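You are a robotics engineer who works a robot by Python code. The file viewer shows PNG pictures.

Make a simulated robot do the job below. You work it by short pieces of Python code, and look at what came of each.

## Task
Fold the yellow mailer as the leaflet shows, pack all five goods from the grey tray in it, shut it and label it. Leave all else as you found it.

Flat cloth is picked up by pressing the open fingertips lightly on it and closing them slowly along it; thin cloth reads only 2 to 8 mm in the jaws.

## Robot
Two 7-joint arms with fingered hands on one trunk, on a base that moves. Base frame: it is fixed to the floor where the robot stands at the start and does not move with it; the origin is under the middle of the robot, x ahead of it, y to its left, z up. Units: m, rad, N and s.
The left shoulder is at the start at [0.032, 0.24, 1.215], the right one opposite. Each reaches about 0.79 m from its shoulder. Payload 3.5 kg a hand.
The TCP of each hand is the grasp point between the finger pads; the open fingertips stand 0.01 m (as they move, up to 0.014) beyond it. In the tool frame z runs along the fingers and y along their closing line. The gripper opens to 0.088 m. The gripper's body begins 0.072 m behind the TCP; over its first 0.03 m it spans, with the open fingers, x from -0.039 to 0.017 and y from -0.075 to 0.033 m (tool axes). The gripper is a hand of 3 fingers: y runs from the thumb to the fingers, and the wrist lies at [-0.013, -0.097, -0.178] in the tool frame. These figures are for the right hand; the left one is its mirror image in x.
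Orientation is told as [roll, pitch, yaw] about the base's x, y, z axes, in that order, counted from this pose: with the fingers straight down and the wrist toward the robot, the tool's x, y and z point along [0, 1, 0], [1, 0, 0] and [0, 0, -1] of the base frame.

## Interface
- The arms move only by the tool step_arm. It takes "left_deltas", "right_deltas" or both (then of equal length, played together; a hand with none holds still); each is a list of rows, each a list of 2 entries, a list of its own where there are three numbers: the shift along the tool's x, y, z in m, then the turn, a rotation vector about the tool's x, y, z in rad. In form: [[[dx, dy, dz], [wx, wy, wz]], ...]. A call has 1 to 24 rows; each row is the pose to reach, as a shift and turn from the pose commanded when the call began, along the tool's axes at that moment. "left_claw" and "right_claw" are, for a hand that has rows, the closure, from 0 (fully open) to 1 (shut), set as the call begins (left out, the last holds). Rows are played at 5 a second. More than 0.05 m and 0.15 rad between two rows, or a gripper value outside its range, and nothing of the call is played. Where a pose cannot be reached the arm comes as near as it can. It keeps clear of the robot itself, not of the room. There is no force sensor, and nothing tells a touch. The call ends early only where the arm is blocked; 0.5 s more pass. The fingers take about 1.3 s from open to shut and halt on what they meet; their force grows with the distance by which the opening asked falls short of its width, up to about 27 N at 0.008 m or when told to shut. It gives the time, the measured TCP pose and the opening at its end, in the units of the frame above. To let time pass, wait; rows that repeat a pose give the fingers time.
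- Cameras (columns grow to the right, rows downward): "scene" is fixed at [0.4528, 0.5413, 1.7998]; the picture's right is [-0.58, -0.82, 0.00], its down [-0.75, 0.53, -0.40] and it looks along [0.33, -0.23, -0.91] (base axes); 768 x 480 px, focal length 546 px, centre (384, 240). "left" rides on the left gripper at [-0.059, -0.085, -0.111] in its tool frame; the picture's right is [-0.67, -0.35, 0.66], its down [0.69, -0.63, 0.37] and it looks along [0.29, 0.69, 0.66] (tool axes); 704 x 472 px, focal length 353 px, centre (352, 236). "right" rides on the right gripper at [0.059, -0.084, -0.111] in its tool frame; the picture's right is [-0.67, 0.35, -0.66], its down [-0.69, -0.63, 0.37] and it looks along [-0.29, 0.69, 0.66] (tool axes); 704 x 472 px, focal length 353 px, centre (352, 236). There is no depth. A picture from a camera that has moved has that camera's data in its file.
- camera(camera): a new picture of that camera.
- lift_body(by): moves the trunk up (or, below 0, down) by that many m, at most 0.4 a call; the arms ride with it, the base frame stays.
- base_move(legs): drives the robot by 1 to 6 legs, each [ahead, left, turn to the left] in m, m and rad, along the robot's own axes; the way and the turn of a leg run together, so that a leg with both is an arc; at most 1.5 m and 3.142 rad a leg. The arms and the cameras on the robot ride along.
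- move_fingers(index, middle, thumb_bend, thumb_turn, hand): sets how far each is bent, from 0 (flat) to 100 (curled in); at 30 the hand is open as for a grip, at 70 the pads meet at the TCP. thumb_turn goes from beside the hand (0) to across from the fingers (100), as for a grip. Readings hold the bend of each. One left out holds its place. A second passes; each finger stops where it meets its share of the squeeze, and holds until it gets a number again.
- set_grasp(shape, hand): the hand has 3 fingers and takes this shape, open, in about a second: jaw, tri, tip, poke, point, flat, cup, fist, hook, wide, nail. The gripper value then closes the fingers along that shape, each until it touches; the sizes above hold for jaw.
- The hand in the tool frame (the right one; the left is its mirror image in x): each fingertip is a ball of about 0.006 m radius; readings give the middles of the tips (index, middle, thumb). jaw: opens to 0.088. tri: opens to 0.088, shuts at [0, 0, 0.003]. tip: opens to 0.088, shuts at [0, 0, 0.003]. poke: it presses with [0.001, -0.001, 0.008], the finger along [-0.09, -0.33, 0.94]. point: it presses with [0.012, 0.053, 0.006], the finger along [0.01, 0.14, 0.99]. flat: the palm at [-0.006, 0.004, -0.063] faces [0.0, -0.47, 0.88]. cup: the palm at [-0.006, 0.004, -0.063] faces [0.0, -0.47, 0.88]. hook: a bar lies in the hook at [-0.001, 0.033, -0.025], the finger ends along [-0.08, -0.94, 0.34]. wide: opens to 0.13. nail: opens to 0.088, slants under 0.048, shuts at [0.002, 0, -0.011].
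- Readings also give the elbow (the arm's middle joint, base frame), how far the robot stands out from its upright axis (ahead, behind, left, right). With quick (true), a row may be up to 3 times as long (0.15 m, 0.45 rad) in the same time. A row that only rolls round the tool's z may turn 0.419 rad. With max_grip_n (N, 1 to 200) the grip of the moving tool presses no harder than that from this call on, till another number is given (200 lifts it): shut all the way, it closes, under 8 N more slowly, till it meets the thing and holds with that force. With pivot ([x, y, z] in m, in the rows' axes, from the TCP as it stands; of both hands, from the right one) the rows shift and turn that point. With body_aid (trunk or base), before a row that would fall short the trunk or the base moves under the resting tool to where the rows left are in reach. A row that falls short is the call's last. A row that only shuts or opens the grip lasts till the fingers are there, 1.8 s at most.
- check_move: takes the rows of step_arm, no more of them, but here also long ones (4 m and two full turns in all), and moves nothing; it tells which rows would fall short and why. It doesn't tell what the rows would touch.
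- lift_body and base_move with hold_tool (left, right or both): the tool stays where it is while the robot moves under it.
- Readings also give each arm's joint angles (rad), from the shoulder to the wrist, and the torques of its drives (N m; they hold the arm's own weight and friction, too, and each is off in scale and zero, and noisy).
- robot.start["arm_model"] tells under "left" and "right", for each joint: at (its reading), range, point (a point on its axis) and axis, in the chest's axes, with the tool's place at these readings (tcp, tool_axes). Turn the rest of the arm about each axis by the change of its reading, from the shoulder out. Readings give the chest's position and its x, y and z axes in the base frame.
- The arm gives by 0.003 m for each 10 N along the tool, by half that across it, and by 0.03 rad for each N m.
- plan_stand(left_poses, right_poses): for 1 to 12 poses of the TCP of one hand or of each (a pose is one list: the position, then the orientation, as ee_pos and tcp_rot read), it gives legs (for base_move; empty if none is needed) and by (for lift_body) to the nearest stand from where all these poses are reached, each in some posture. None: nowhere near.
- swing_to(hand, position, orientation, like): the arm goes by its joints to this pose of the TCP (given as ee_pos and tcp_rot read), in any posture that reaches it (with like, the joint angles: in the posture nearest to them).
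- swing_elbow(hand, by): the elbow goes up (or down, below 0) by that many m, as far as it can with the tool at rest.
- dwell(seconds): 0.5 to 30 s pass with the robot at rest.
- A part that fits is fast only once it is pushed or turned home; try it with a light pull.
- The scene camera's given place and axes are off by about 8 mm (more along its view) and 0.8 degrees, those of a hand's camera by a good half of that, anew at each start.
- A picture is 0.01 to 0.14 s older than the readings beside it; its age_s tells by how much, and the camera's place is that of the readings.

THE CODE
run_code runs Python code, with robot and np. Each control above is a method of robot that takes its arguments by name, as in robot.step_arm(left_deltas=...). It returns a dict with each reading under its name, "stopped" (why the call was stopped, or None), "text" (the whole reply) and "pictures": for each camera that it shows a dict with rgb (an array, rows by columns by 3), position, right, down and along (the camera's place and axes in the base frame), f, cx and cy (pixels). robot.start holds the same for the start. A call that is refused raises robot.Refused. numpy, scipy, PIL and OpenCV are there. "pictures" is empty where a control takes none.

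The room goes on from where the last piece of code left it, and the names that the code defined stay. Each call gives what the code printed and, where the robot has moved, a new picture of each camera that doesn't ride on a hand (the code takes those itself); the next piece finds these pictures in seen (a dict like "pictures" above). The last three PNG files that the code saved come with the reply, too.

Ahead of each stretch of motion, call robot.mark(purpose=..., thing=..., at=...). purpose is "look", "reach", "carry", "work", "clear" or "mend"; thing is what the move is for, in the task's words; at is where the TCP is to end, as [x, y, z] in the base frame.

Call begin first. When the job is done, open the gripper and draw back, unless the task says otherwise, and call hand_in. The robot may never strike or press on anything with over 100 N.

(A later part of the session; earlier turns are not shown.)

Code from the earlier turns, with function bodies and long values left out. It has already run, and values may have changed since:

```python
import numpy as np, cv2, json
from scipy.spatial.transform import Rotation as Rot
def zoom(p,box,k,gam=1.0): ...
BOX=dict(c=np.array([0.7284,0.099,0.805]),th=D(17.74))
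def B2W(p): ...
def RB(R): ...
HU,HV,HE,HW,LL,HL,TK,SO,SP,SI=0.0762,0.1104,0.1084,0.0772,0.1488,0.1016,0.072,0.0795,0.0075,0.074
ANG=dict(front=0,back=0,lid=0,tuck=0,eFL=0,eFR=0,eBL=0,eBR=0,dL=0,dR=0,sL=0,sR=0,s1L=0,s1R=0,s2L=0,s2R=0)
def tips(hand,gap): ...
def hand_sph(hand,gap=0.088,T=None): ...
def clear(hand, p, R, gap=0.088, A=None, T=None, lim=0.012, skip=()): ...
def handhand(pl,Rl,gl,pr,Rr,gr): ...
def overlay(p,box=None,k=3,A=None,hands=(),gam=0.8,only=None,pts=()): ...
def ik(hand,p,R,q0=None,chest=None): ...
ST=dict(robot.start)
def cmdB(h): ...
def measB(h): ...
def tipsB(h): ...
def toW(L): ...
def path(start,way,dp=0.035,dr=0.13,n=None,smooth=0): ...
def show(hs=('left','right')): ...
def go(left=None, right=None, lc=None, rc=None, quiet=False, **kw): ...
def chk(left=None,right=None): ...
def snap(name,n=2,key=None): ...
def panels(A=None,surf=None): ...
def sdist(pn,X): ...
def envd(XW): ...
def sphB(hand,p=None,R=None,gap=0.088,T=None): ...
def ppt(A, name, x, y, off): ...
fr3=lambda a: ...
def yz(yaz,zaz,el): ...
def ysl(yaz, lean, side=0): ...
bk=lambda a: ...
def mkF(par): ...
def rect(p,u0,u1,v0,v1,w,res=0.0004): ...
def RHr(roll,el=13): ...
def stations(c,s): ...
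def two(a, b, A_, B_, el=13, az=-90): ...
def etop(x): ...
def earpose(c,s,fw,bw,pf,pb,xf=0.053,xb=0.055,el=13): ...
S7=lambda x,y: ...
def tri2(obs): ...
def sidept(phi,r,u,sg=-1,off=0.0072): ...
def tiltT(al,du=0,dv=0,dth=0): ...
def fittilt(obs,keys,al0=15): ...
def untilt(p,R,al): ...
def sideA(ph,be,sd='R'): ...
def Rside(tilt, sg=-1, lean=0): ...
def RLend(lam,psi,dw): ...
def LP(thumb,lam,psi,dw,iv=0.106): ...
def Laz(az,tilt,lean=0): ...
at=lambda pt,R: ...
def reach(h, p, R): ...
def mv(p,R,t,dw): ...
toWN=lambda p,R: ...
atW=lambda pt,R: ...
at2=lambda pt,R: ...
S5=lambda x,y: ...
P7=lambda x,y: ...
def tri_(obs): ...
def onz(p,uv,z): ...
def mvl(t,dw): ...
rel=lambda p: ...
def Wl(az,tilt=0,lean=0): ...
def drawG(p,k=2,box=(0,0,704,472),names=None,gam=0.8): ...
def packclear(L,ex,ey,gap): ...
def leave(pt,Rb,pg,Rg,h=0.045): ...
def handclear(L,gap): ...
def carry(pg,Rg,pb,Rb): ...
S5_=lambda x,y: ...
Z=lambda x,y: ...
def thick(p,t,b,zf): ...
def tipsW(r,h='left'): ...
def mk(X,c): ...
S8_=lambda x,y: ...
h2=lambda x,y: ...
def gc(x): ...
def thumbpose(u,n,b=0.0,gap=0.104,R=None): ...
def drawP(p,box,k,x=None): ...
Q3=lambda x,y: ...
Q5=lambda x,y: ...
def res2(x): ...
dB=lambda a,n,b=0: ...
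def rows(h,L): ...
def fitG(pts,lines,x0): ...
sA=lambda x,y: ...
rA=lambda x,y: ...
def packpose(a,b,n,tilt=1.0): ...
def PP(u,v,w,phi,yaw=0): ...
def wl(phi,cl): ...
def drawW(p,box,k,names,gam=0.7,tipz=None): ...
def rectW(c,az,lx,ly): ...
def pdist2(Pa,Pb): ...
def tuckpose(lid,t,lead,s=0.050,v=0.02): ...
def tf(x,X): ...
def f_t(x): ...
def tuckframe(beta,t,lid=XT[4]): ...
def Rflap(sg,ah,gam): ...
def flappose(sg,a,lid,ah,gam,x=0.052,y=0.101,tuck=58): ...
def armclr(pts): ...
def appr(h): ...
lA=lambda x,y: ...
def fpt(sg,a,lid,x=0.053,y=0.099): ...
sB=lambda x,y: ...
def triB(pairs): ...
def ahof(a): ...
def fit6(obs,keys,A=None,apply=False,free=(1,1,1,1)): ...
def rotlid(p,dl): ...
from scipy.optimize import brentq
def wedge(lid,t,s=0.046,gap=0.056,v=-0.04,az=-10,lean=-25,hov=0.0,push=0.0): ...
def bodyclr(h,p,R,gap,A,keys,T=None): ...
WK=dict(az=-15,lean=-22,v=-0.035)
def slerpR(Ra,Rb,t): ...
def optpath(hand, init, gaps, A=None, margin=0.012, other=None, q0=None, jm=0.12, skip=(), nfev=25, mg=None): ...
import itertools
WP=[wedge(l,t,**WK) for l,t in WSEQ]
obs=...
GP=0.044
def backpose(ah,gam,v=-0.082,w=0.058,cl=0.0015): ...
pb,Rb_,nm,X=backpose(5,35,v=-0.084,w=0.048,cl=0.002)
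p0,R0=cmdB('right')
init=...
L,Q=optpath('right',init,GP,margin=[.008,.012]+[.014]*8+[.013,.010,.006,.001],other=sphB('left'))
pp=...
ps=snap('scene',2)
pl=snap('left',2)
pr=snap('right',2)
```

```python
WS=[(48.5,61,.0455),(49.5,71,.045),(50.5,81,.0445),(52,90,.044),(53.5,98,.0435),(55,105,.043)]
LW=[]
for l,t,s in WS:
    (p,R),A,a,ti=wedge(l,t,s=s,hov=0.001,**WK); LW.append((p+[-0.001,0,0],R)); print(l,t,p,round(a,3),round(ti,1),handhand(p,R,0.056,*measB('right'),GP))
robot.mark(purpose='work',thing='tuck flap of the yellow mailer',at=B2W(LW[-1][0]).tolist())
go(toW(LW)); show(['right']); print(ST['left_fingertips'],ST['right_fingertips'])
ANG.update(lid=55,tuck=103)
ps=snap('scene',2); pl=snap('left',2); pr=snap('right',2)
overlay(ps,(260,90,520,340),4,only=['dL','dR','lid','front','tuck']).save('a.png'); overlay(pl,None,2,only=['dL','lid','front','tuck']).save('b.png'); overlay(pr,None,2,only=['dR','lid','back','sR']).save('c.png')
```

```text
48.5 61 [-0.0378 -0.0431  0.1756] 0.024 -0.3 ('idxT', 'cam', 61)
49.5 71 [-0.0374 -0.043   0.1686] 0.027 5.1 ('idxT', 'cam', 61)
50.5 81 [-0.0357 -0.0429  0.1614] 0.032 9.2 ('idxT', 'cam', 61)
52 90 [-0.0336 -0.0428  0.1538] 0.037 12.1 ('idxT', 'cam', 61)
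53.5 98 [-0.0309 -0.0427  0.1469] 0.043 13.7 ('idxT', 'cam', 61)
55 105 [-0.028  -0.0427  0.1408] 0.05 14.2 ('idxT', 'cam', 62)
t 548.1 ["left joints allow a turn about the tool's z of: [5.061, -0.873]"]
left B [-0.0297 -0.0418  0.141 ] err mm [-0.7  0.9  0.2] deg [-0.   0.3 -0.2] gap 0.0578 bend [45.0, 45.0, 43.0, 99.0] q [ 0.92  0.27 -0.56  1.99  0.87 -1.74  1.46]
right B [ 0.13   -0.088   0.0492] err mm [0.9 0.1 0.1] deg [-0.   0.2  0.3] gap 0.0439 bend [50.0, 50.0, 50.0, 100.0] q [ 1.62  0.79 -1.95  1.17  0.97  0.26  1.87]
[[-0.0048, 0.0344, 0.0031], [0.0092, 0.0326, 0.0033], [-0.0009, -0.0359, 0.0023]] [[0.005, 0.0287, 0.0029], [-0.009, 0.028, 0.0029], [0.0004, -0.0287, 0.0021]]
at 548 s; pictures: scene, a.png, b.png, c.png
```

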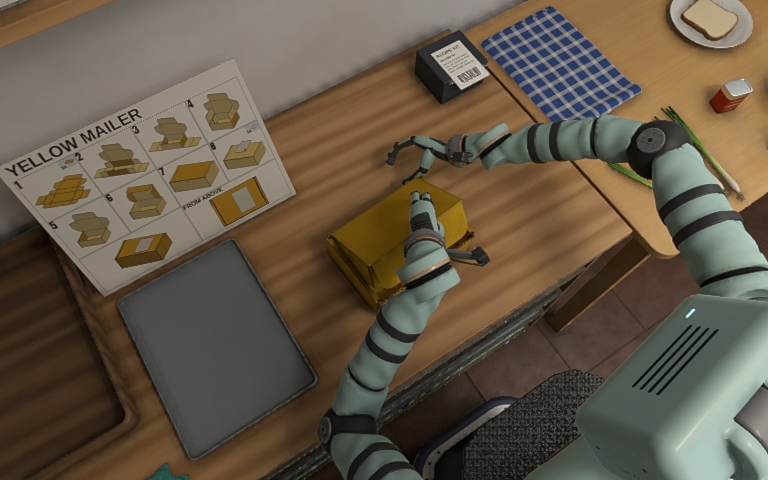

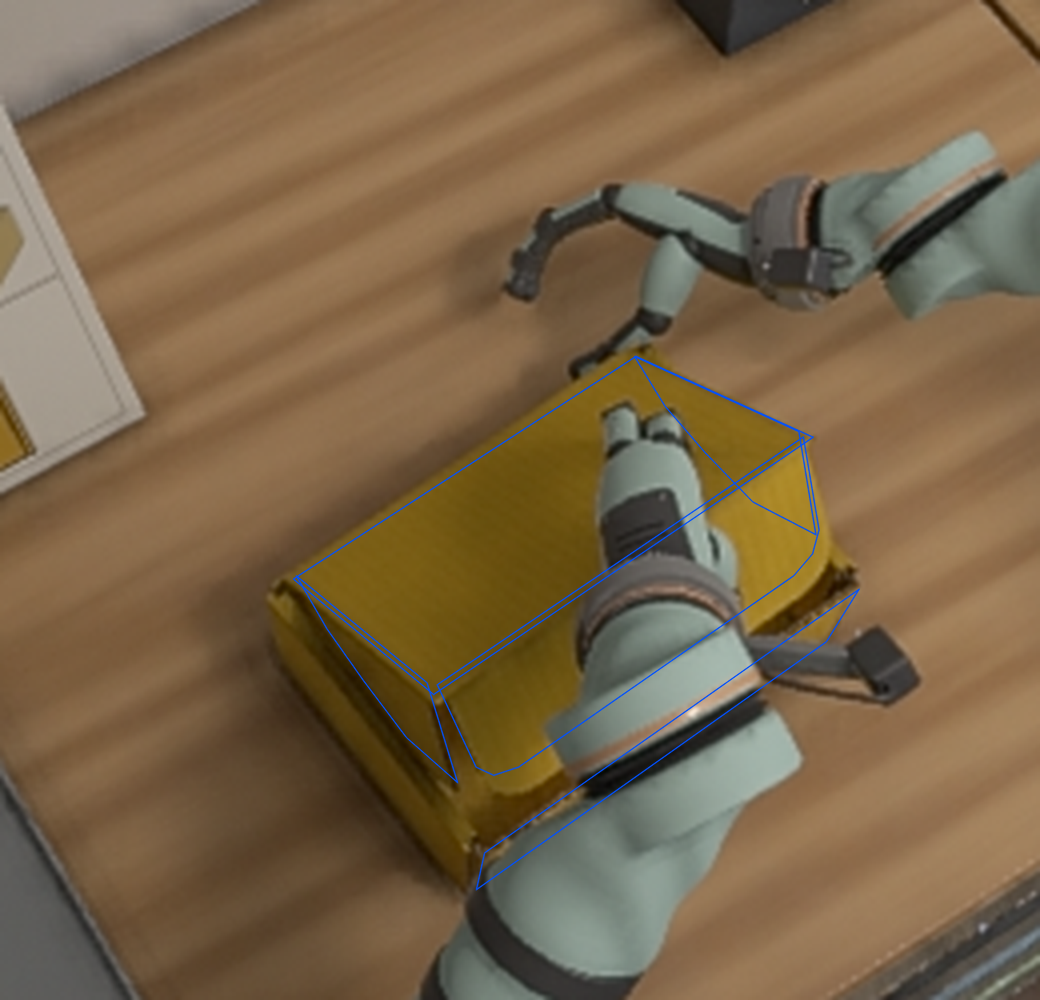

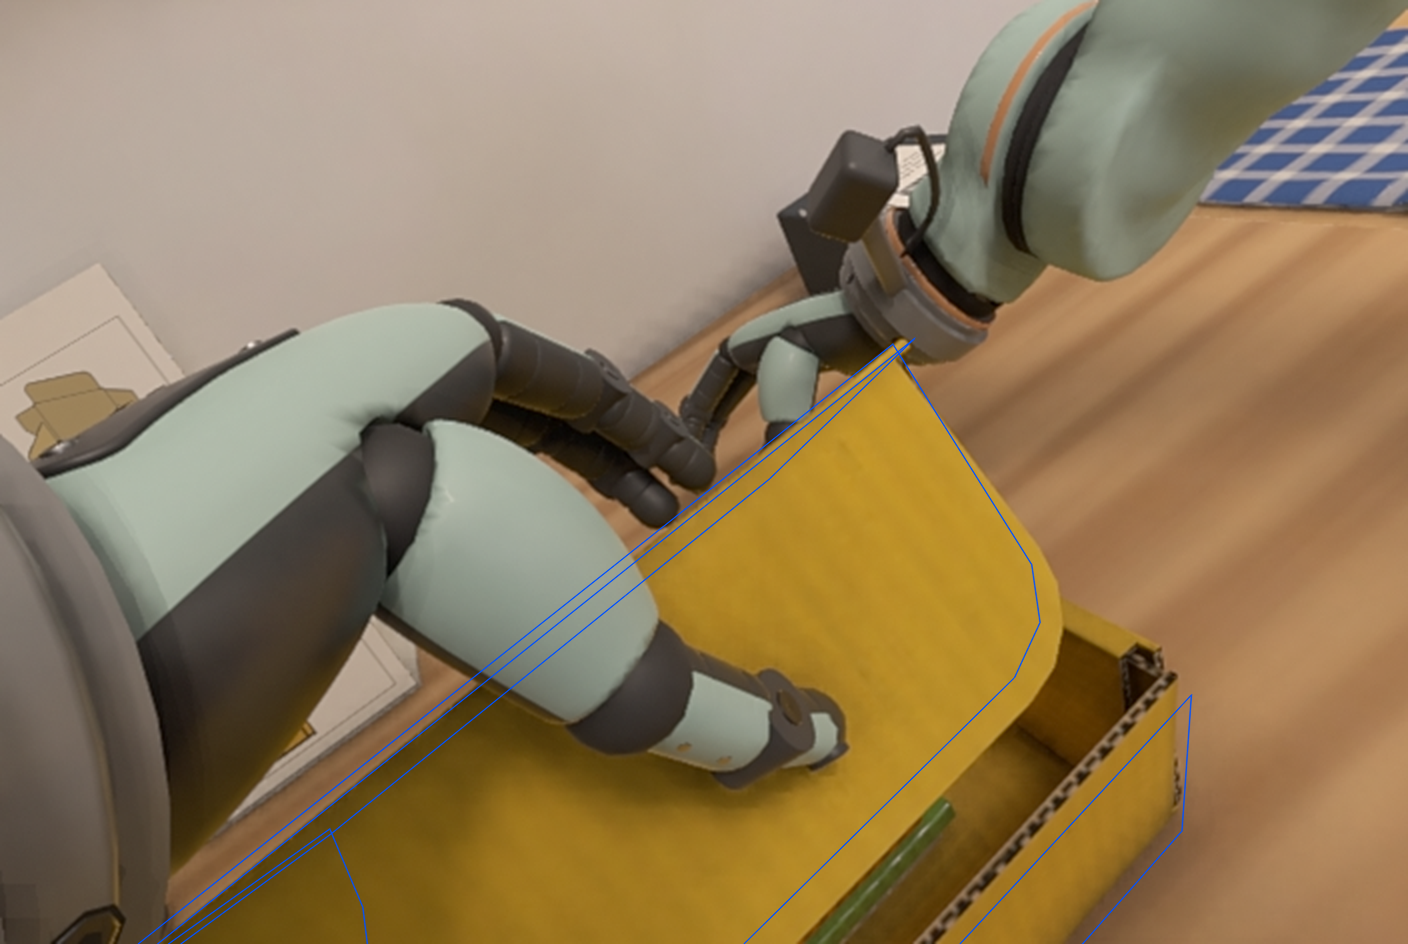

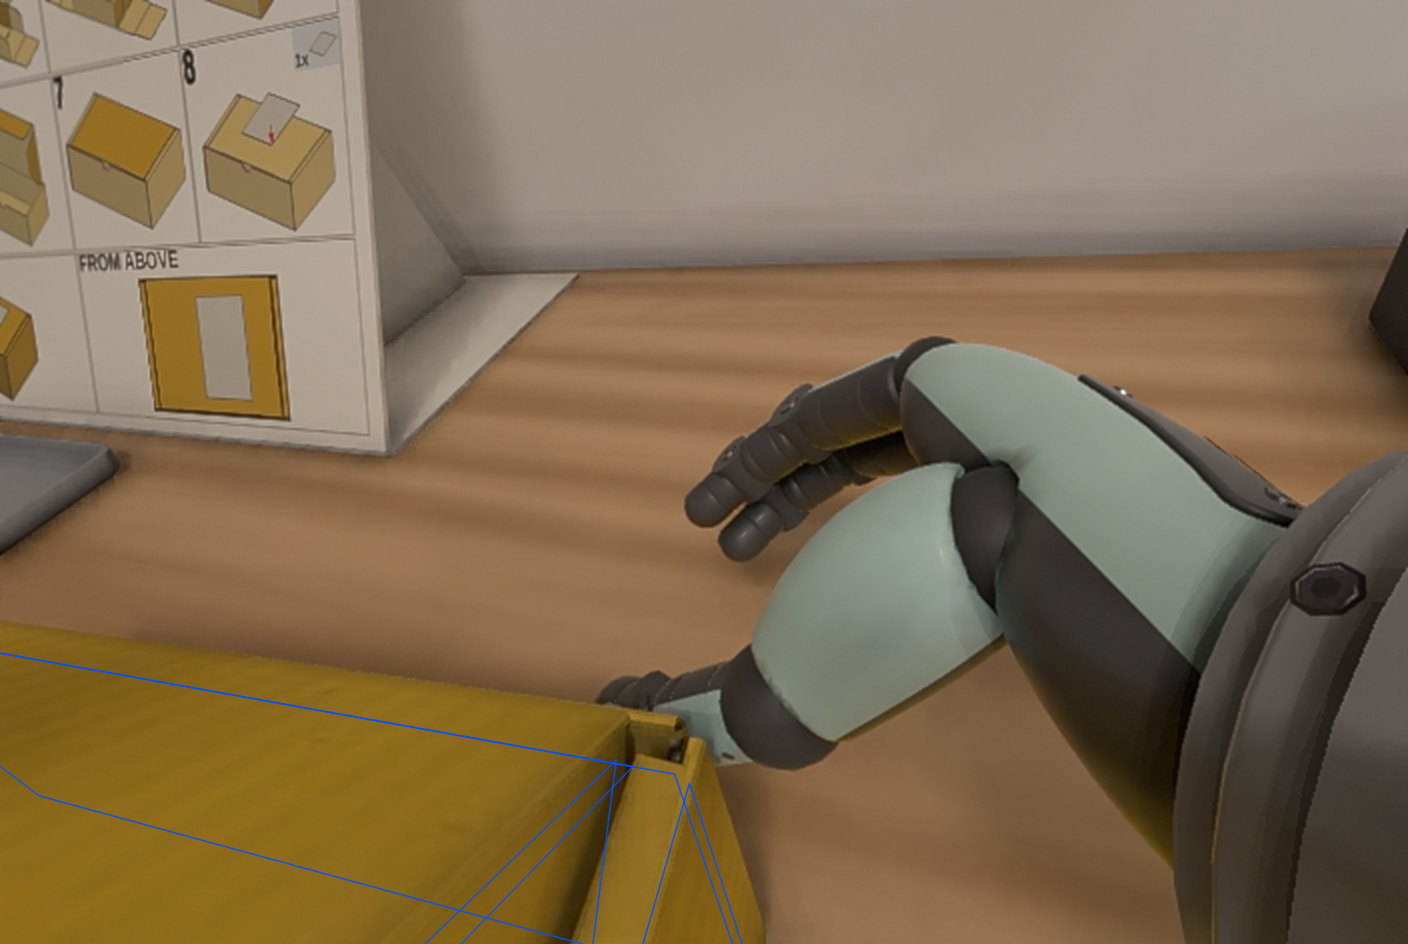

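```python
obs=[(ps,'lid',(LL,-HL),sB(807,440)),(ps,'lid',(LL,HL),sB(437,698)),(ps,'back',(.0772,.1084),sB(274,596)),(ps,'back',(.0772,-.1084),sB(648,348)),(ps,'front',(.0772,.1084),sB(477,850)),(ps,'front',(.0772,-.1084),sB(853,580)),
(pl,'lid',(LL,-HL),h2(905,346)),(pl,'front',(.0772,-.1084),h2(1170,673)),(pl,'front',(0,-.1084),h2(1172,808)),(pl,'tuck',(.067,-.09),h2(1056,632)),(pl,'tuck',(.072,-.078),h2(1024,698)),
(pr,'back',(.0772,-.1084),h2(678,728))]
x=fit6(obs,['lid','tuck','front']); x=fit6(obs,['lid','tuck','front'],free=(1,1,1,0),apply=True)
PN=panels(); T=tipsB('left')
q=PN['tuck']; print('thumb',(T[2]-q['o'])@q['d'],-(T[2]-q['o'])@q['n']); q=PN['lid']; print('fingers',LL-(T[:2]-q['o'])@q['d'],-(T[:2]-q['o'])@q['n'])
HG=PN['lid']['o']; tipo=ppt(None,'tuck',0.072,0,1e-6); fw=PN['front']['o']+PN['front']['d']*0.0772
print('tuck tip',tipo,np.linalg.norm((tipo-HG)[[0,2]]),'wall',fw,np.linalg.norm((fw-HG)[[0,2]]))
overlay(ps,(260,90,520,340),4,only=['dL','dR','lid','front','tuck']).save('a.png'); overlay(pl,None,2,only=['dL','lid','front','tuck']).save('b.png')
```

```text
{'lid': 58.2, 'tuck': 96.0, 'front': 84.0, 'du': 1.1, 'dv': 1.4, 'dth': 0.9, 'tilt': 1.8} res [-0.1 -0.9 -1.1  0.3  0.3 -2.8 -3.6 -1.2  1.8 -0.6  0.4 -0.6  0.5  1.3  0.1 -0.1 -0.4  3.5 -0.7  0.1  1.4 -2.  -1.4  1.4]
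{'lid': 56.6, 'tuck': 97.1, 'front': 85.3, 'du': 3.0, 'dv': 0.5, 'dth': 1.1, 'tilt': 0.0} res [ 0.6 -1.  -0.2  0.4  1.  -2.7 -3.2 -1.4  2.1 -0.4 -0.1 -0.3  1.6  0.9 -0.5  1.5 -1.9  3.5 -0.5 -0.6  1.6 -2.9 -0.8  1.7]
thumb 0.04308632700198371 0.009501217719991262
fingers [0.0385 0.0445] [0.0104 0.0077]
tuck tip [-0.0751  0.      0.1019] 0.15712354263619635 wall [-0.0809  0.      0.0755] 0.16049156907093173
at 548 s; pictures: a.png, b.png
```

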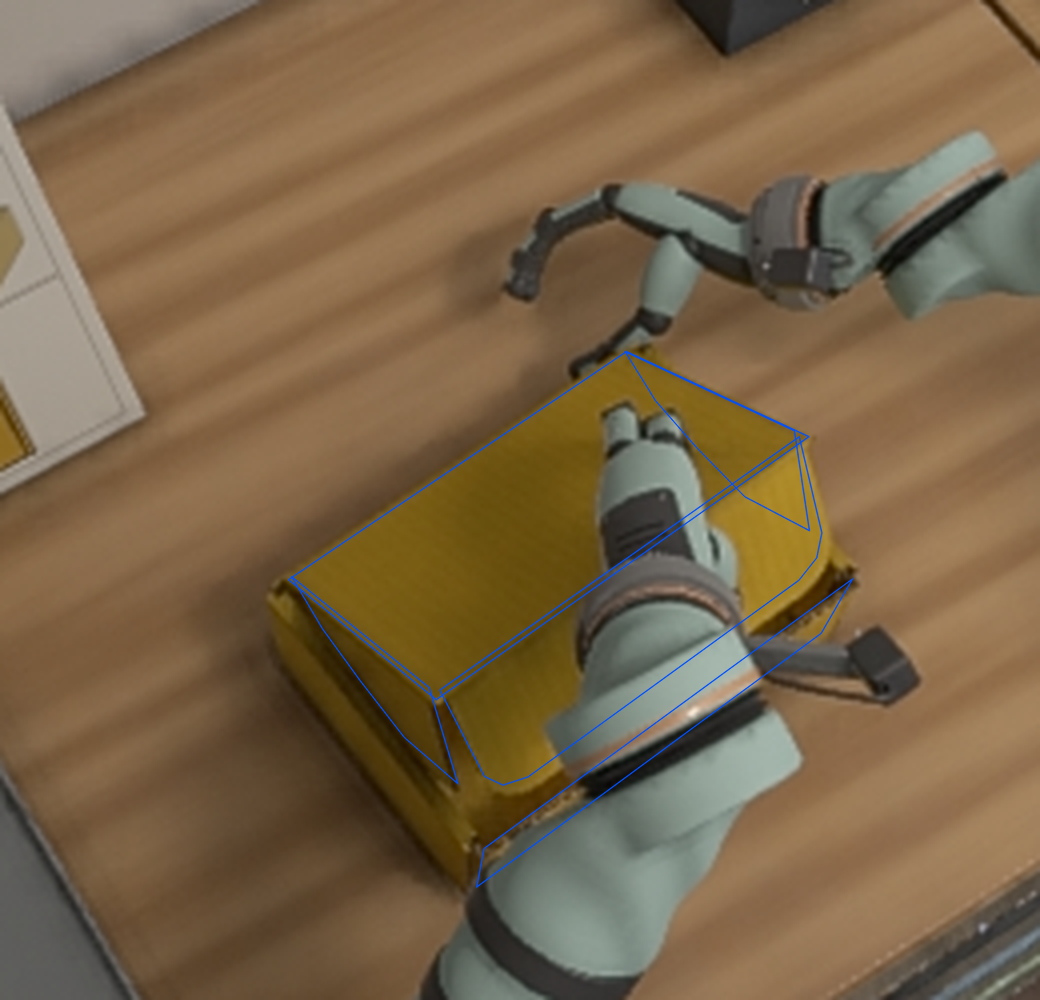

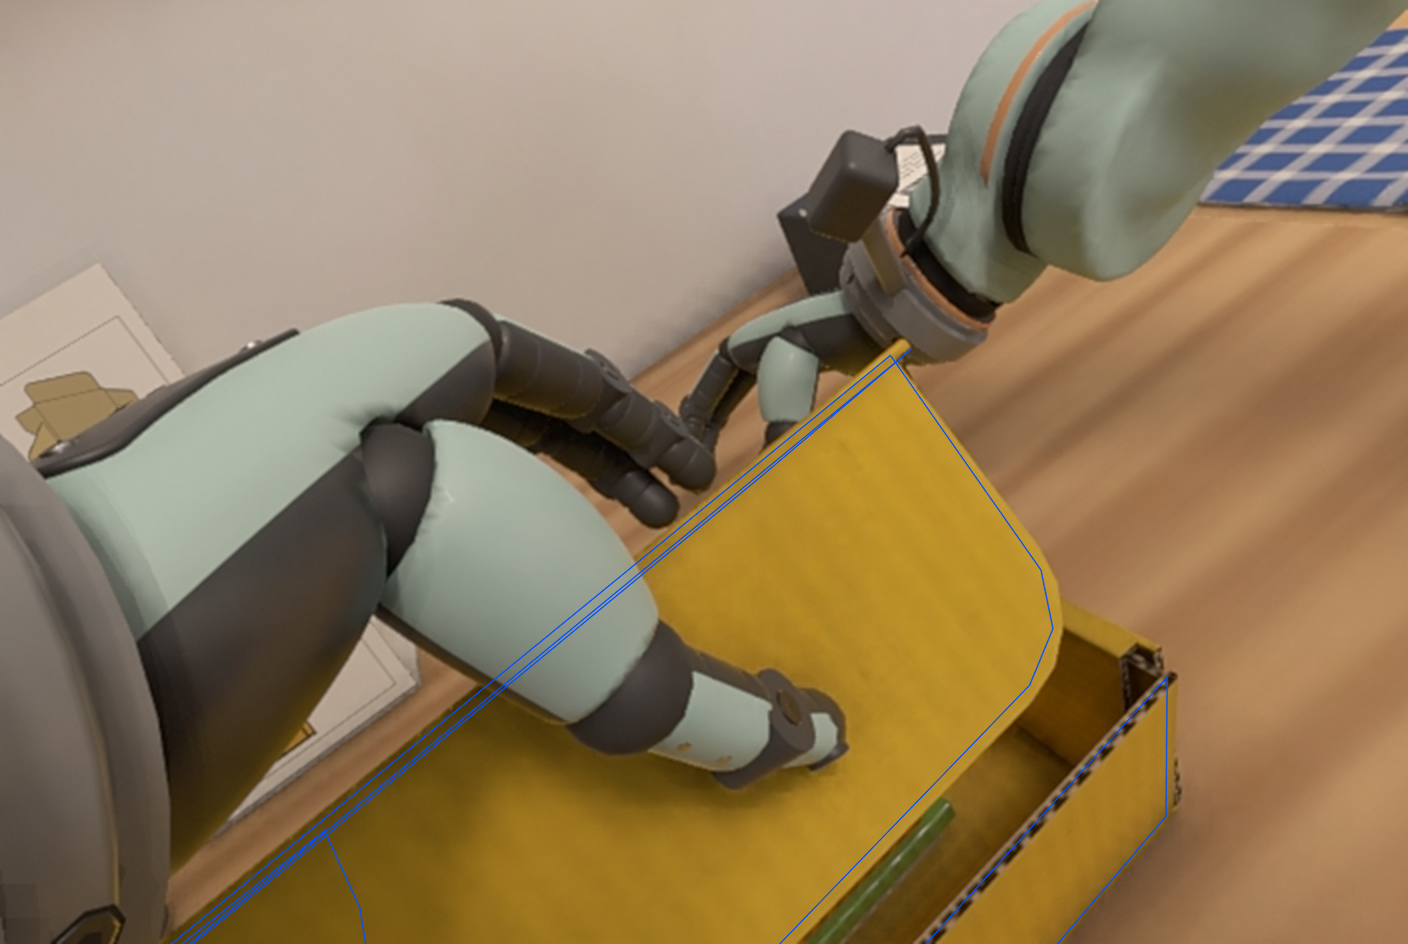

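```python
WS=[(57.5,105,.043),(60.5,108,.0425),(64,108,.0425),(68,108,.0425),(72,107,.0425)]
LW=[]
for l,t,s in WS:
    (p,R),A,a,ti=wedge(l,t,s=s,hov=0.0015,**WK); LW.append((p,R)); print(l,t,p,round(a,3),round(ti,1),handhand(p,R,0.056,*measB('right'),GP),clear('left',p,R,0.056,A=A,skip=('lid','tuck')))
print(cmdB('left')[0]); print(chk(toW(LW)))
robot.mark(purpose='work',thing='lid and tuck flap of the yellow mailer',at=B2W(LW[-1][0]).tolist())
go(toW(LW)); show(['right']); print(ST['left_fingertips'],ST['right_fingertips'])
ANG.update(lid=72,tuck=103)
ps=snap('scene',2); pl=snap('left',2); pr=snap('right',2)
overlay(ps,(260,90,520,340),4,only=['dL','dR','lid','front','tuck']).save('a.png'); overlay(pl,None,2,only=['dL','lid','front','tuck']).save('b.png'); overlay(pr,None,2,only=['dR','lid','back','sR']).save('c.png')
```

```text
57.5 105 [-0.0309 -0.0425  0.1364] 0.049 17.3 ('idxT', 'cam', 63) {}
60.5 108 [-0.0315 -0.0424  0.1295] 0.052 19.3 ('idx', 'cam', 65) {}
64 108 [-0.0345 -0.0422  0.1226] 0.052 22.8 ('idx', 'cam', 68) {}
68 108 [-0.0375 -0.0419  0.1145] 0.052 26.8 ('idx', 'cam', 72) {}
72 107 [-0.0407 -0.0416  0.1064] 0.051 30.9 ('idx', 'cam', 77) {'front': ('thu', 11)}
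[-0.0328 -0.0426  0.1408]
every row is in reach
left fingertips at the last pose, as now bent (base frame): [[0.763, 0.219, 0.926], [0.768, 0.231, 0.921], [0.706, 0.236, 0.889]]
t 549.8 ["left joints allow a turn about the tool's z of: [3.665, -0.698]"]
left B [-0.0412 -0.0419  0.107 ] err mm [-0.6 -0.3  0.6] deg [ 0.   0.3 -0.2] gap 0.055 bend [45.0, 45.0, 45.0, 100.0] q [ 0.73  0.34 -0.72  2.07  0.34 -1.32  1.38]
right B [ 0.1256 -0.0908  0.0492] err mm [1.2 0.2 0.1] deg [-0.   0.2  0.3] gap 0.0437 bend [50.0, 50.0, 50.0, 100.0] q [ 1.62  0.78 -1.96  1.17  0.97  0.27  1.87]
[[-0.0048, 0.0344, 0.0031], [0.0083, 0.0336, 0.0031], [0.0004, -0.0342, 0.0028]] [[0.005, 0.0287, 0.0029], [-0.009, 0.028, 0.0029], [-0.0003, -0.0282, 0.0016]]
at 550 s; pictures: scene, a.png, b.png, c.png
```

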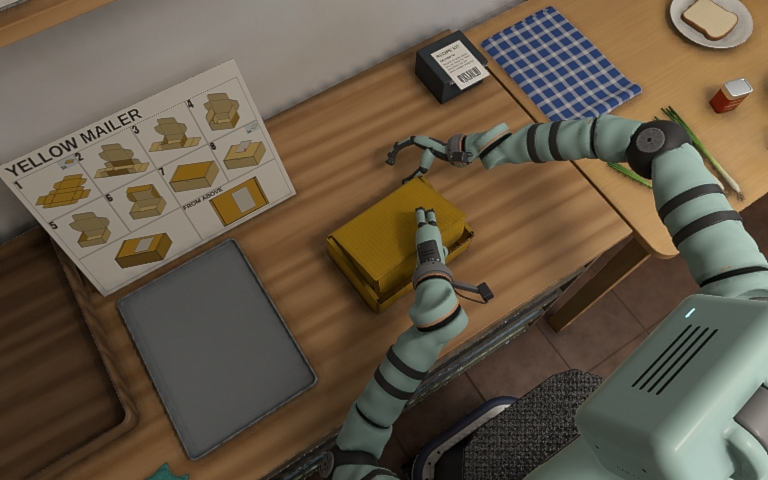

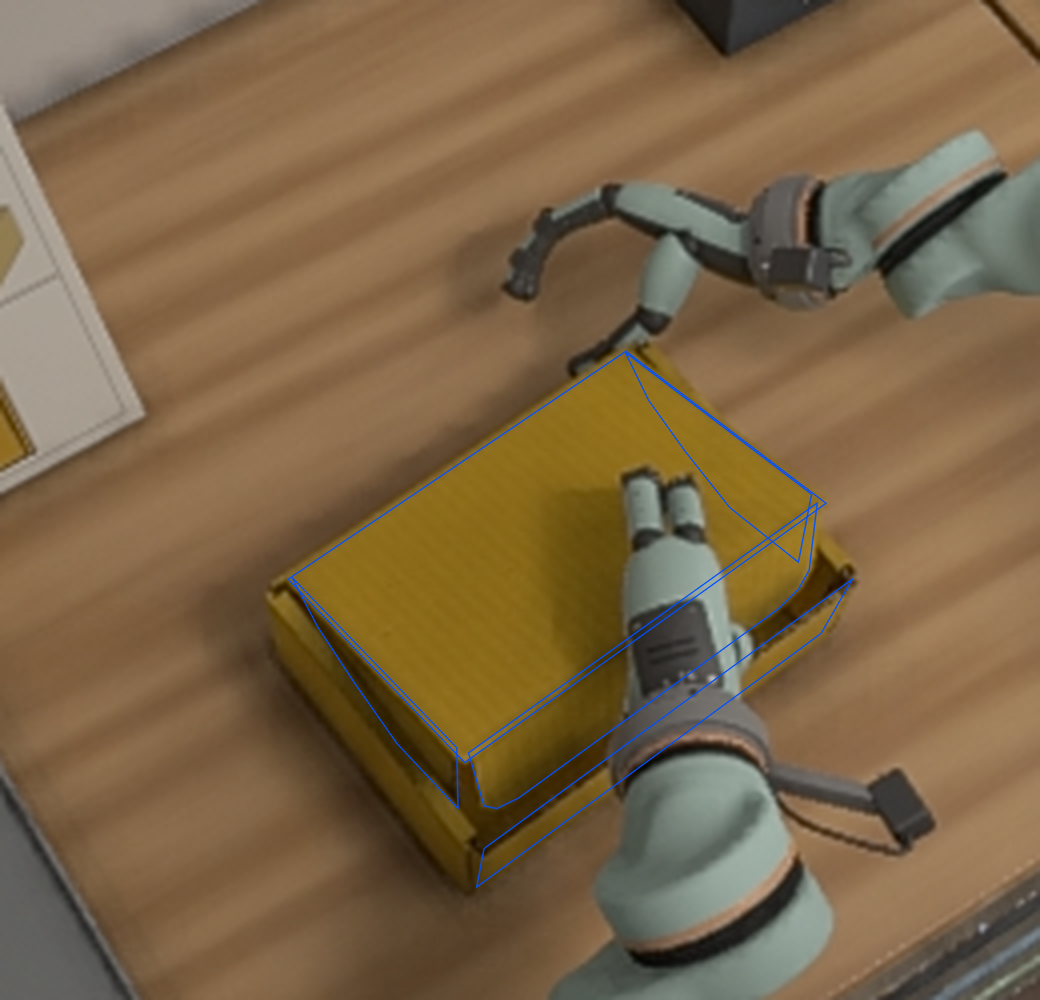

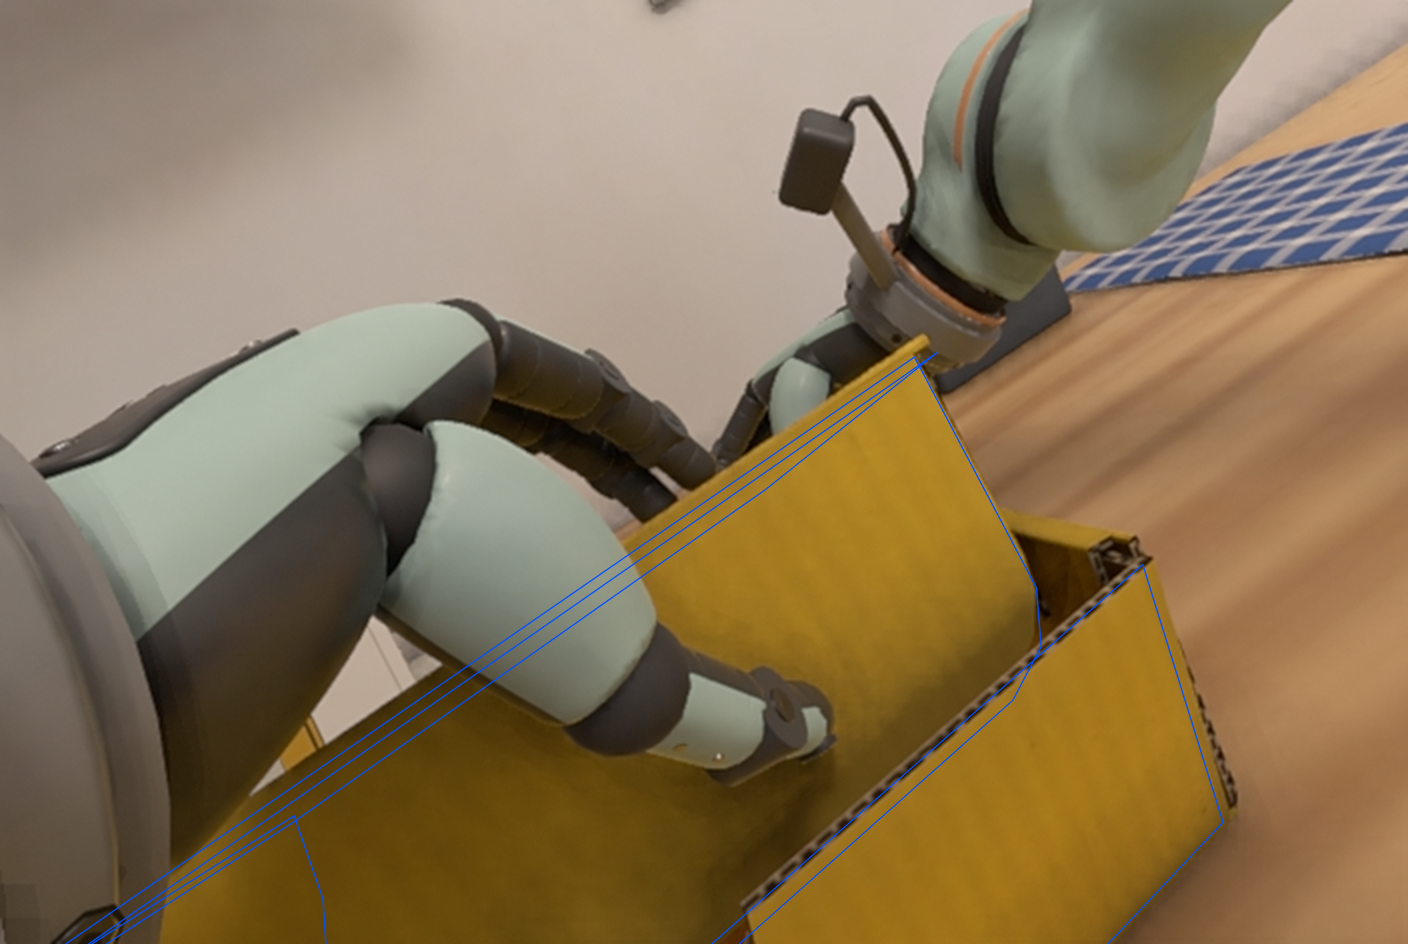

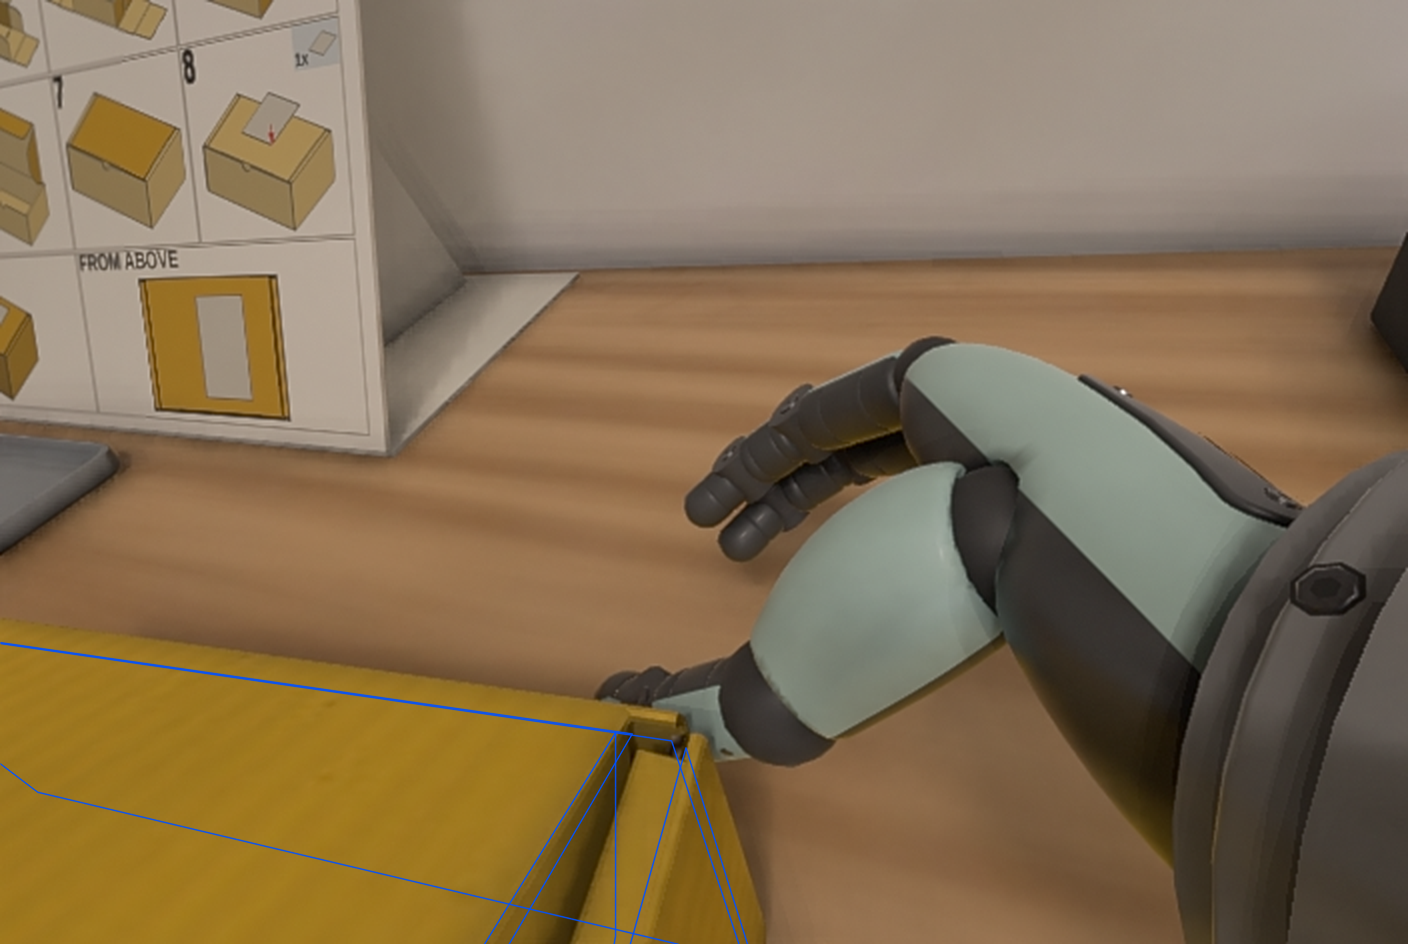

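```python
def lidpress(lid,a,tilt,vf,gap=0.056,az=-15,lean=-22):
    A={'lid':lid,'dL':89,'dR':89}; l=panels(A)['lid']; T=tips('left',gap); R=Laz(az,tilt,lean)
    F=l['o']+l['d']*(LL-a)-l['n']*0.0084+[0,vf,0]; return (F-R@T[1],R),A
T=tipsB('left'); l=panels({'lid':71.5})['lid']; print(T,LL-(T[:2]-l['o'])@l['d'],-(T[:2]-l['o'])@l['n'])
vf=T[1][1]; LW=[]
for lid,a,ti,t in [(72.5,.045,25,99),(74.5,.041,18,93),(79,.040,11,90),(84,.040,5,88),(89,.040,-1,86),(93,.040,-6,85),(95,.040,-8,84)]:
    (p,R),A=lidpress(lid,a,ti,vf); A['tuck']=t; LW.append((p,R)); print(lid,p,p+R@tips('left',.056)[2],clear('left',p,R,0.056,A=A,skip=('lid',)),handhand(p,R,0.056,*measB('right'),GP))
print(chk(toW(LW)))
robot.mark(purpose='work',thing='lid of the yellow mailer',at=B2W(LW[-1][0]).tolist())
go(toW(LW)); show(['right']); print(ST['left_fingertips'],ST['right_fingertips'])
ANG.update(lid=93.2,tuck=86)
ps=snap('scene',2); pl=snap('left',2); pr=snap('right',2)
overlay(ps,(260,90,520,340),4,only=['lid','front']).save('a.png'); overlay(pl,None,2,only=['lid','front']).save('b.png'); overlay(pr,None,2,only=['lid','back','sR']).save('c.png')
```

```text
[[-0.0136 -0.0551  0.1236]
 [-0.0087 -0.0439  0.1189]
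 [-0.0685 -0.0352  0.0872]] [0.0436 0.0499] [0.0115 0.009 ]
72.5 [-0.0485 -0.0427  0.1099] [-0.0777 -0.0356  0.0939] {'tuck': ('thuT', 7)} ('idx', 'cam', 78)
74.5 [-0.0545 -0.0424  0.112 ] [-0.0854 -0.0349  0.0997] {} ('idx', 'cam', 79)
79 [-0.0587 -0.0424  0.1085] [-0.0908 -0.0345  0.1002] {} ('idx', 'cam', 80)
84 [-0.061  -0.0424  0.1029] [-0.0938 -0.0344  0.0981] {} ('idx', 'cam', 81)
89 [-0.0622 -0.0426  0.0972] [-0.0953 -0.0345  0.0959] {} ('idx', 'cam', 82)
93 [-0.0623 -0.0427  0.0925] [-0.0953 -0.0347  0.0942] {} ('idx', 'cam', 84)
95 [-0.0621 -0.0428  0.0899] [-0.0951 -0.0348  0.0928] {} ('idx', 'cam', 85)
every row is in reach
left fingertips at the last pose, as now bent (base frame): [[0.745, 0.216, 0.887], [0.748, 0.229, 0.882], [0.681, 0.236, 0.895]]
t 551.7 ["left joints allow a turn about the tool's z of: [2.793, -0.698]"]
left B [-0.0621 -0.0432  0.0907] err mm [ 0.  -0.4  0.8] deg [ 0.  -0.3  0. ] gap 0.0546 bend [45.0, 47.0, 44.0, 100.0] q [ 0.94  0.21 -0.54  1.85  1.21 -2.04  1.67]
right B [ 0.126  -0.0904  0.0488] err mm [ 1.6  0.6 -0.3] deg [0.  0.2 0.2] gap 0.045 bend [50.0, 50.0, 50.0, 100.0] q [ 1.62  0.79 -1.95  1.18  0.98  0.26  1.87]
[[-0.0048, 0.0344, 0.0031], [0.0095, 0.0317, 0.0027], [-0.0002, -0.0349, 0.0036]] [[0.005, 0.0287, 0.0029], [-0.009, 0.028, 0.0029], [0.0001, -0.0301, 0.0021]]
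at 552 s; pictures: scene, a.png, b.png, c.png
```

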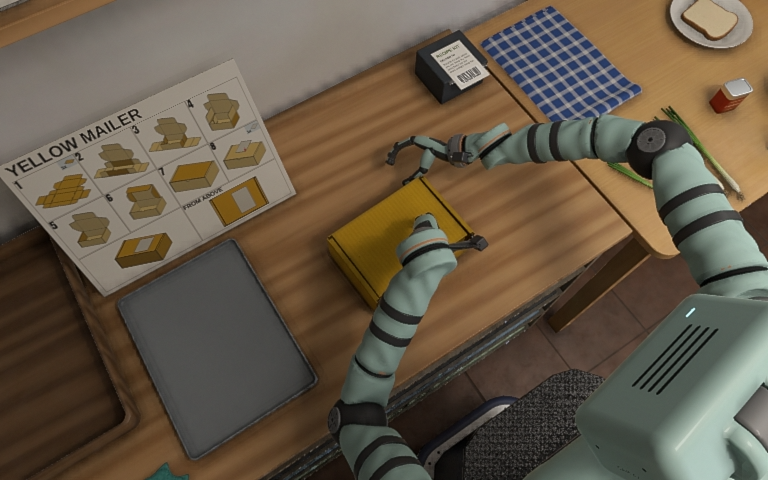

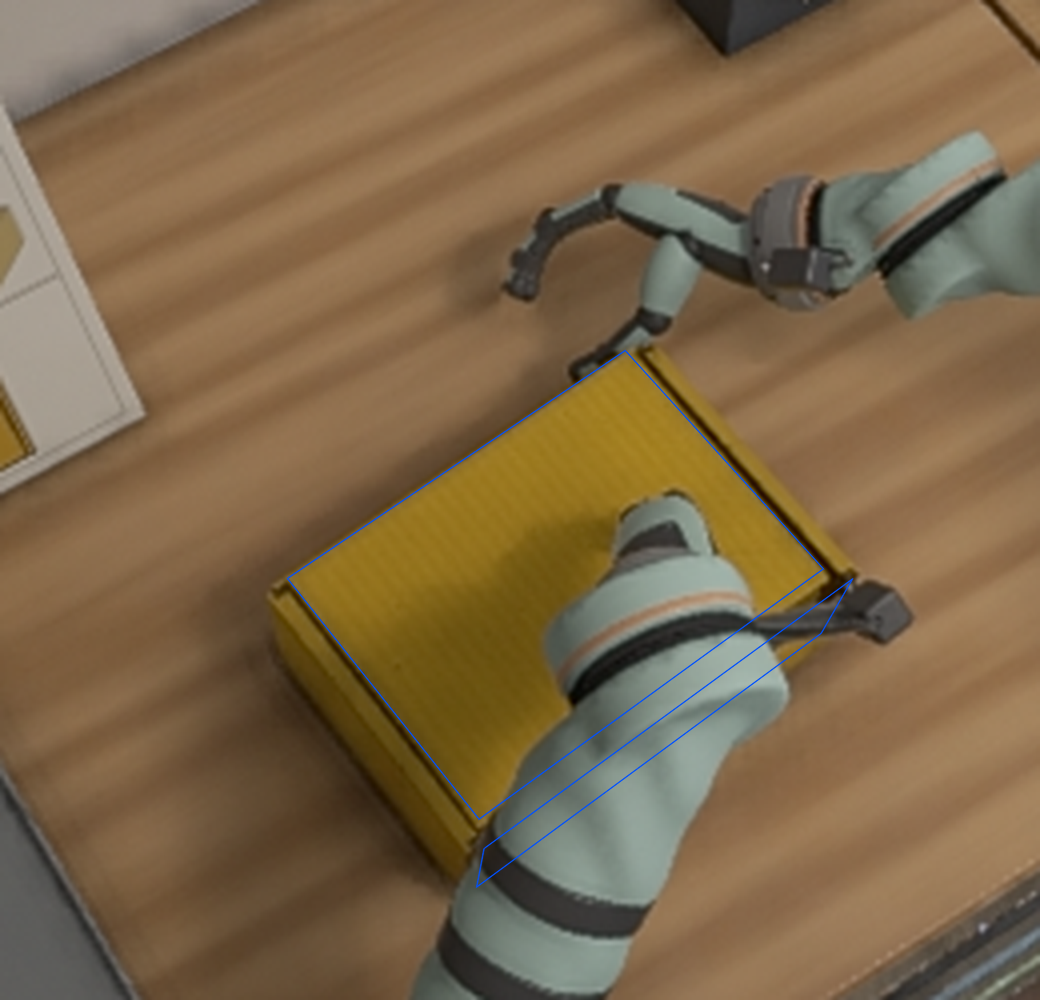

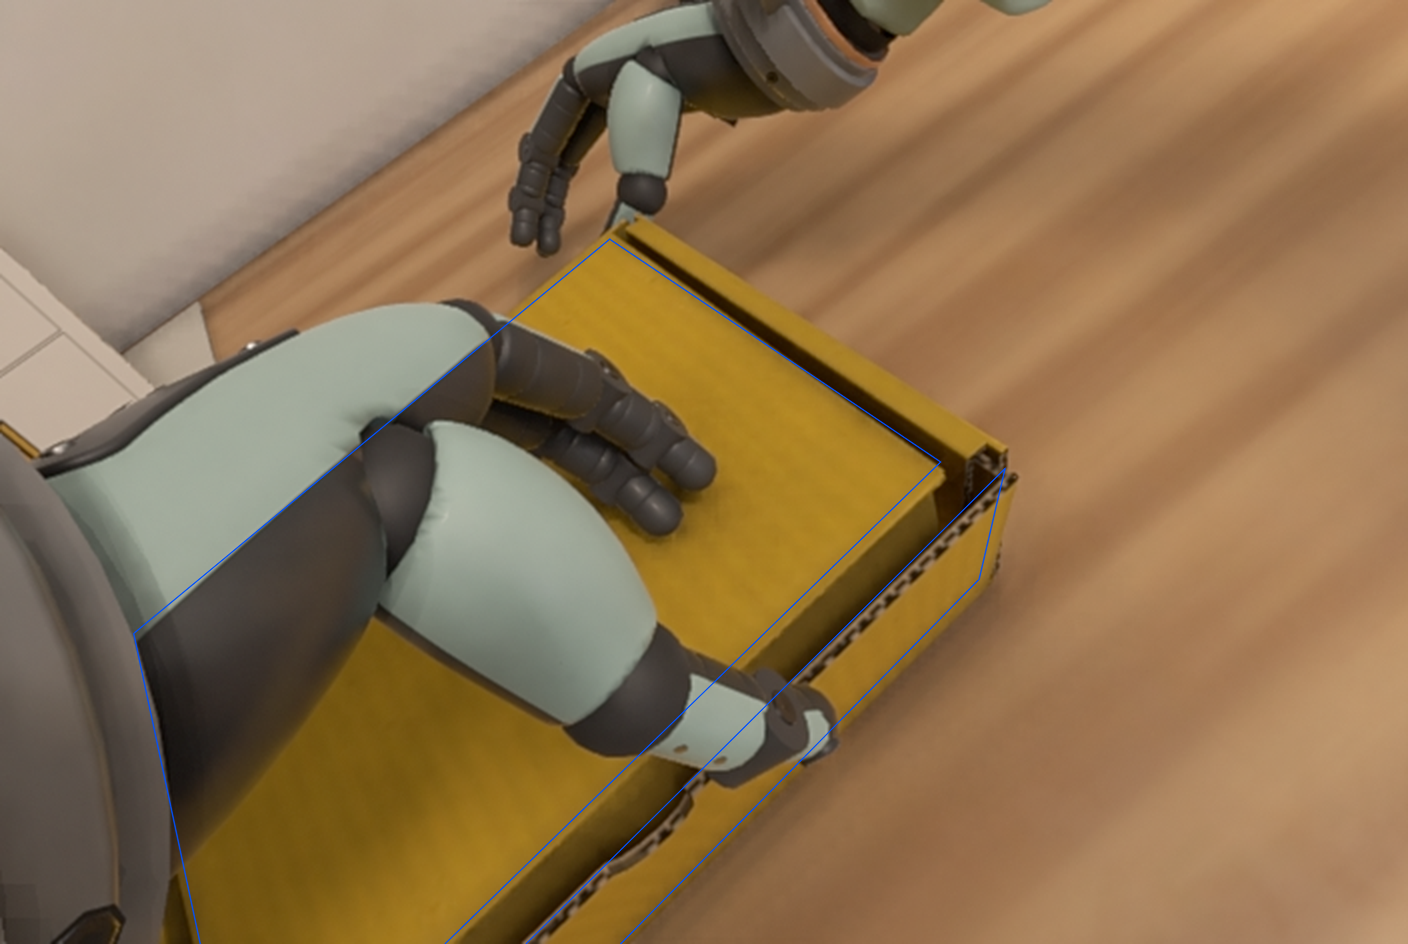

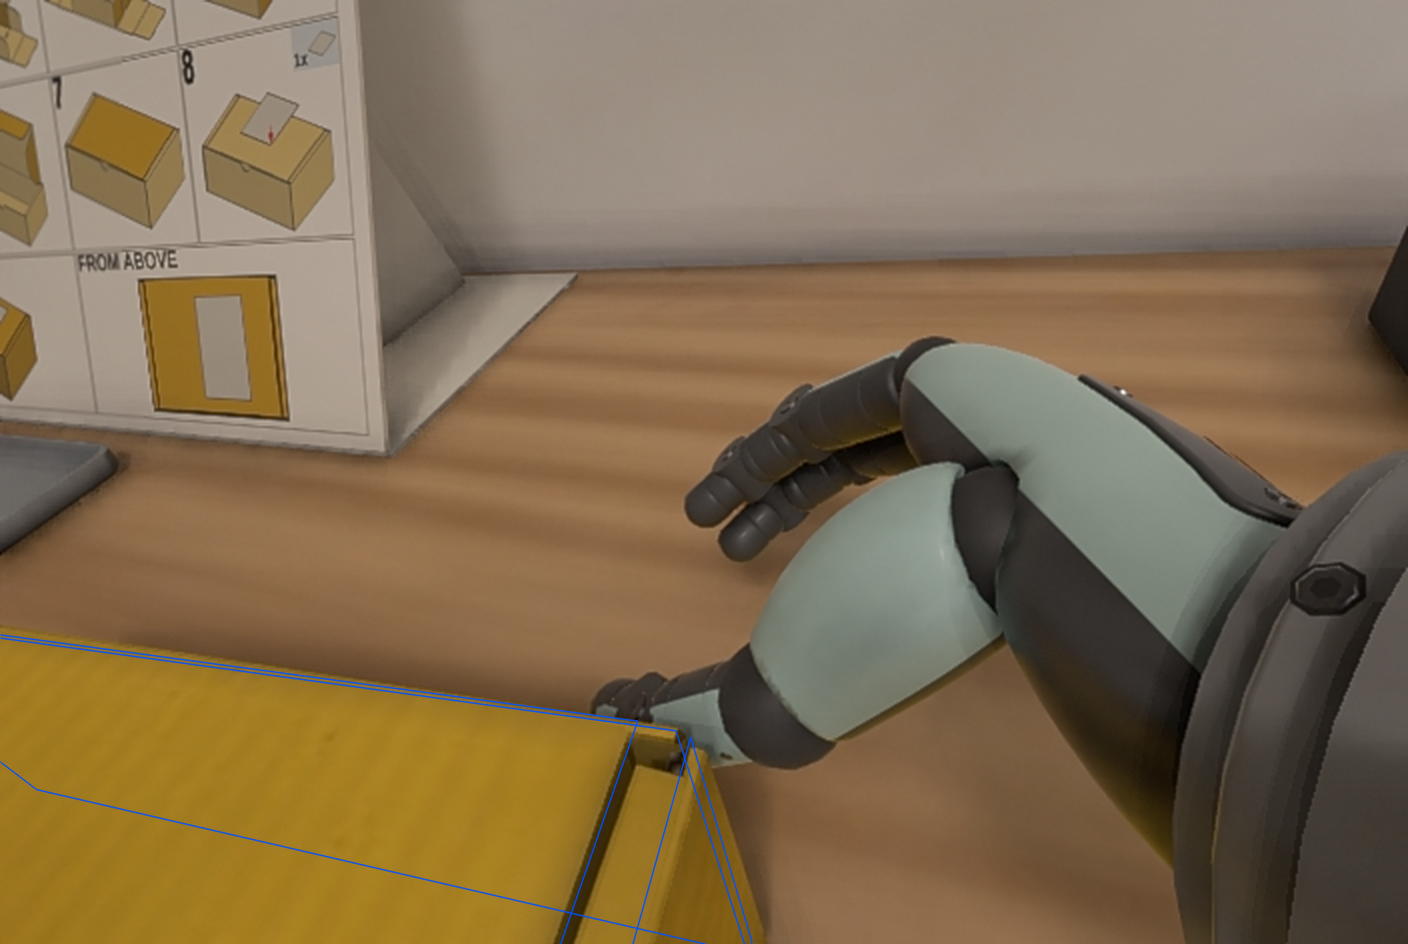

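```python
obs=[(ps,'lid',(LL,-HL),sB(826,573)),(ps,'back',(.0772,.1084),sB(273,597)),(ps,'back',(.0772,-.1084),sB(648,348)),(ps,'front',(.0772,.1084),sB(477,852)),
(pl,'lid',(LL,-HL),h2(945,474)),(pl,'front',(.0772,-.1084),h2(1011,476)),(pl,'front',(0,-.1084),h2(992,578)),(pl,'back',(.0772,-.1084),h2(625,228)),
(pr,'back',(.0772,-.1084),h2(677,740))]
x=fit6(obs,['lid','front'],free=(1,1,1,0),apply=True); print(BOX)
T=tipsB('left'); print(T,'lid from finger',93.2+np.degrees((0.0753+0.0084-T[1][2])/(0.0789-T[1][0])))
zoom(pl,(380,80,560,330),5,0.8).save('a.png')
for tilt in (45,55):
  for az in (-3,):
    R=Laz(az,tilt); p=np.array([0.986,-0.077,0.872]); q,e,pts=ik('right',p,R,q0=[1.0,0.3,-0.5,1.0,0.3,-0.8,1.2]); print('pick',tilt,az,np.round(q,2),round(e,4),round(np.linalg.norm(pts[5]-pts[1]),3),pts[3],pts[5])
    R=RB(Laz(0,tilt-7)); p=B2W(np.array([-0.043,-0.019,0.092])); q,e,pts=ik('right',p,R,q0=q); print('place',np.round(q,2),round(e,4),round(np.linalg.norm(pts[5]-pts[1]),3),pts[3],pts[5])
```

```text
{'lid': 94.3, 'front': 85.4, 'du': -1.6, 'dv': 0.3, 'dth': 0.0, 'tilt': 0.0} res [-0.5  0.3  1.8 -2.1 -2.7 -0.6  2.6 -0.1  0.4 -0.3  0.  -0.6 -2.9  2.   0.8  0.2 -0.7  0.3]
{'c': array([0.7731, 0.2732, 0.8034]), 'th': np.float64(0.030594670680528346)}
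[[-0.0292 -0.0577  0.085 ]
 [-0.0289 -0.0438  0.0804]
 [-0.0947 -0.0359  0.0922]] lid from finger 94.93130999500166
pick 45 -3 [ 0.9   0.68 -0.41  1.   -0.02 -0.26  1.  ] 0.0 0.543 [ 0.5051 -0.094   0.9504] [ 0.7913 -0.0795  0.9293]
place [ 0.39  0.01 -0.59  2.12 -0.23 -1.38  0.97] 0.0 0.338 [0.3675 0.0767 0.8146] [0.5454 0.2345 0.9759]
pick 55 -3 [ 0.83  0.47 -0.03  0.94 -0.22  0.01  0.67] 0.0 0.55 [ 0.4989 -0.0508  0.9119] [ 0.7843 -0.0792  0.8947]
place [ 0.14 -0.21 -0.5   2.08 -0.55 -0.84  0.65] 0.0 0.347 [0.2966 0.136  0.8141] [0.5342 0.2341 0.9425]
at 552 s; pictures: a.png
```

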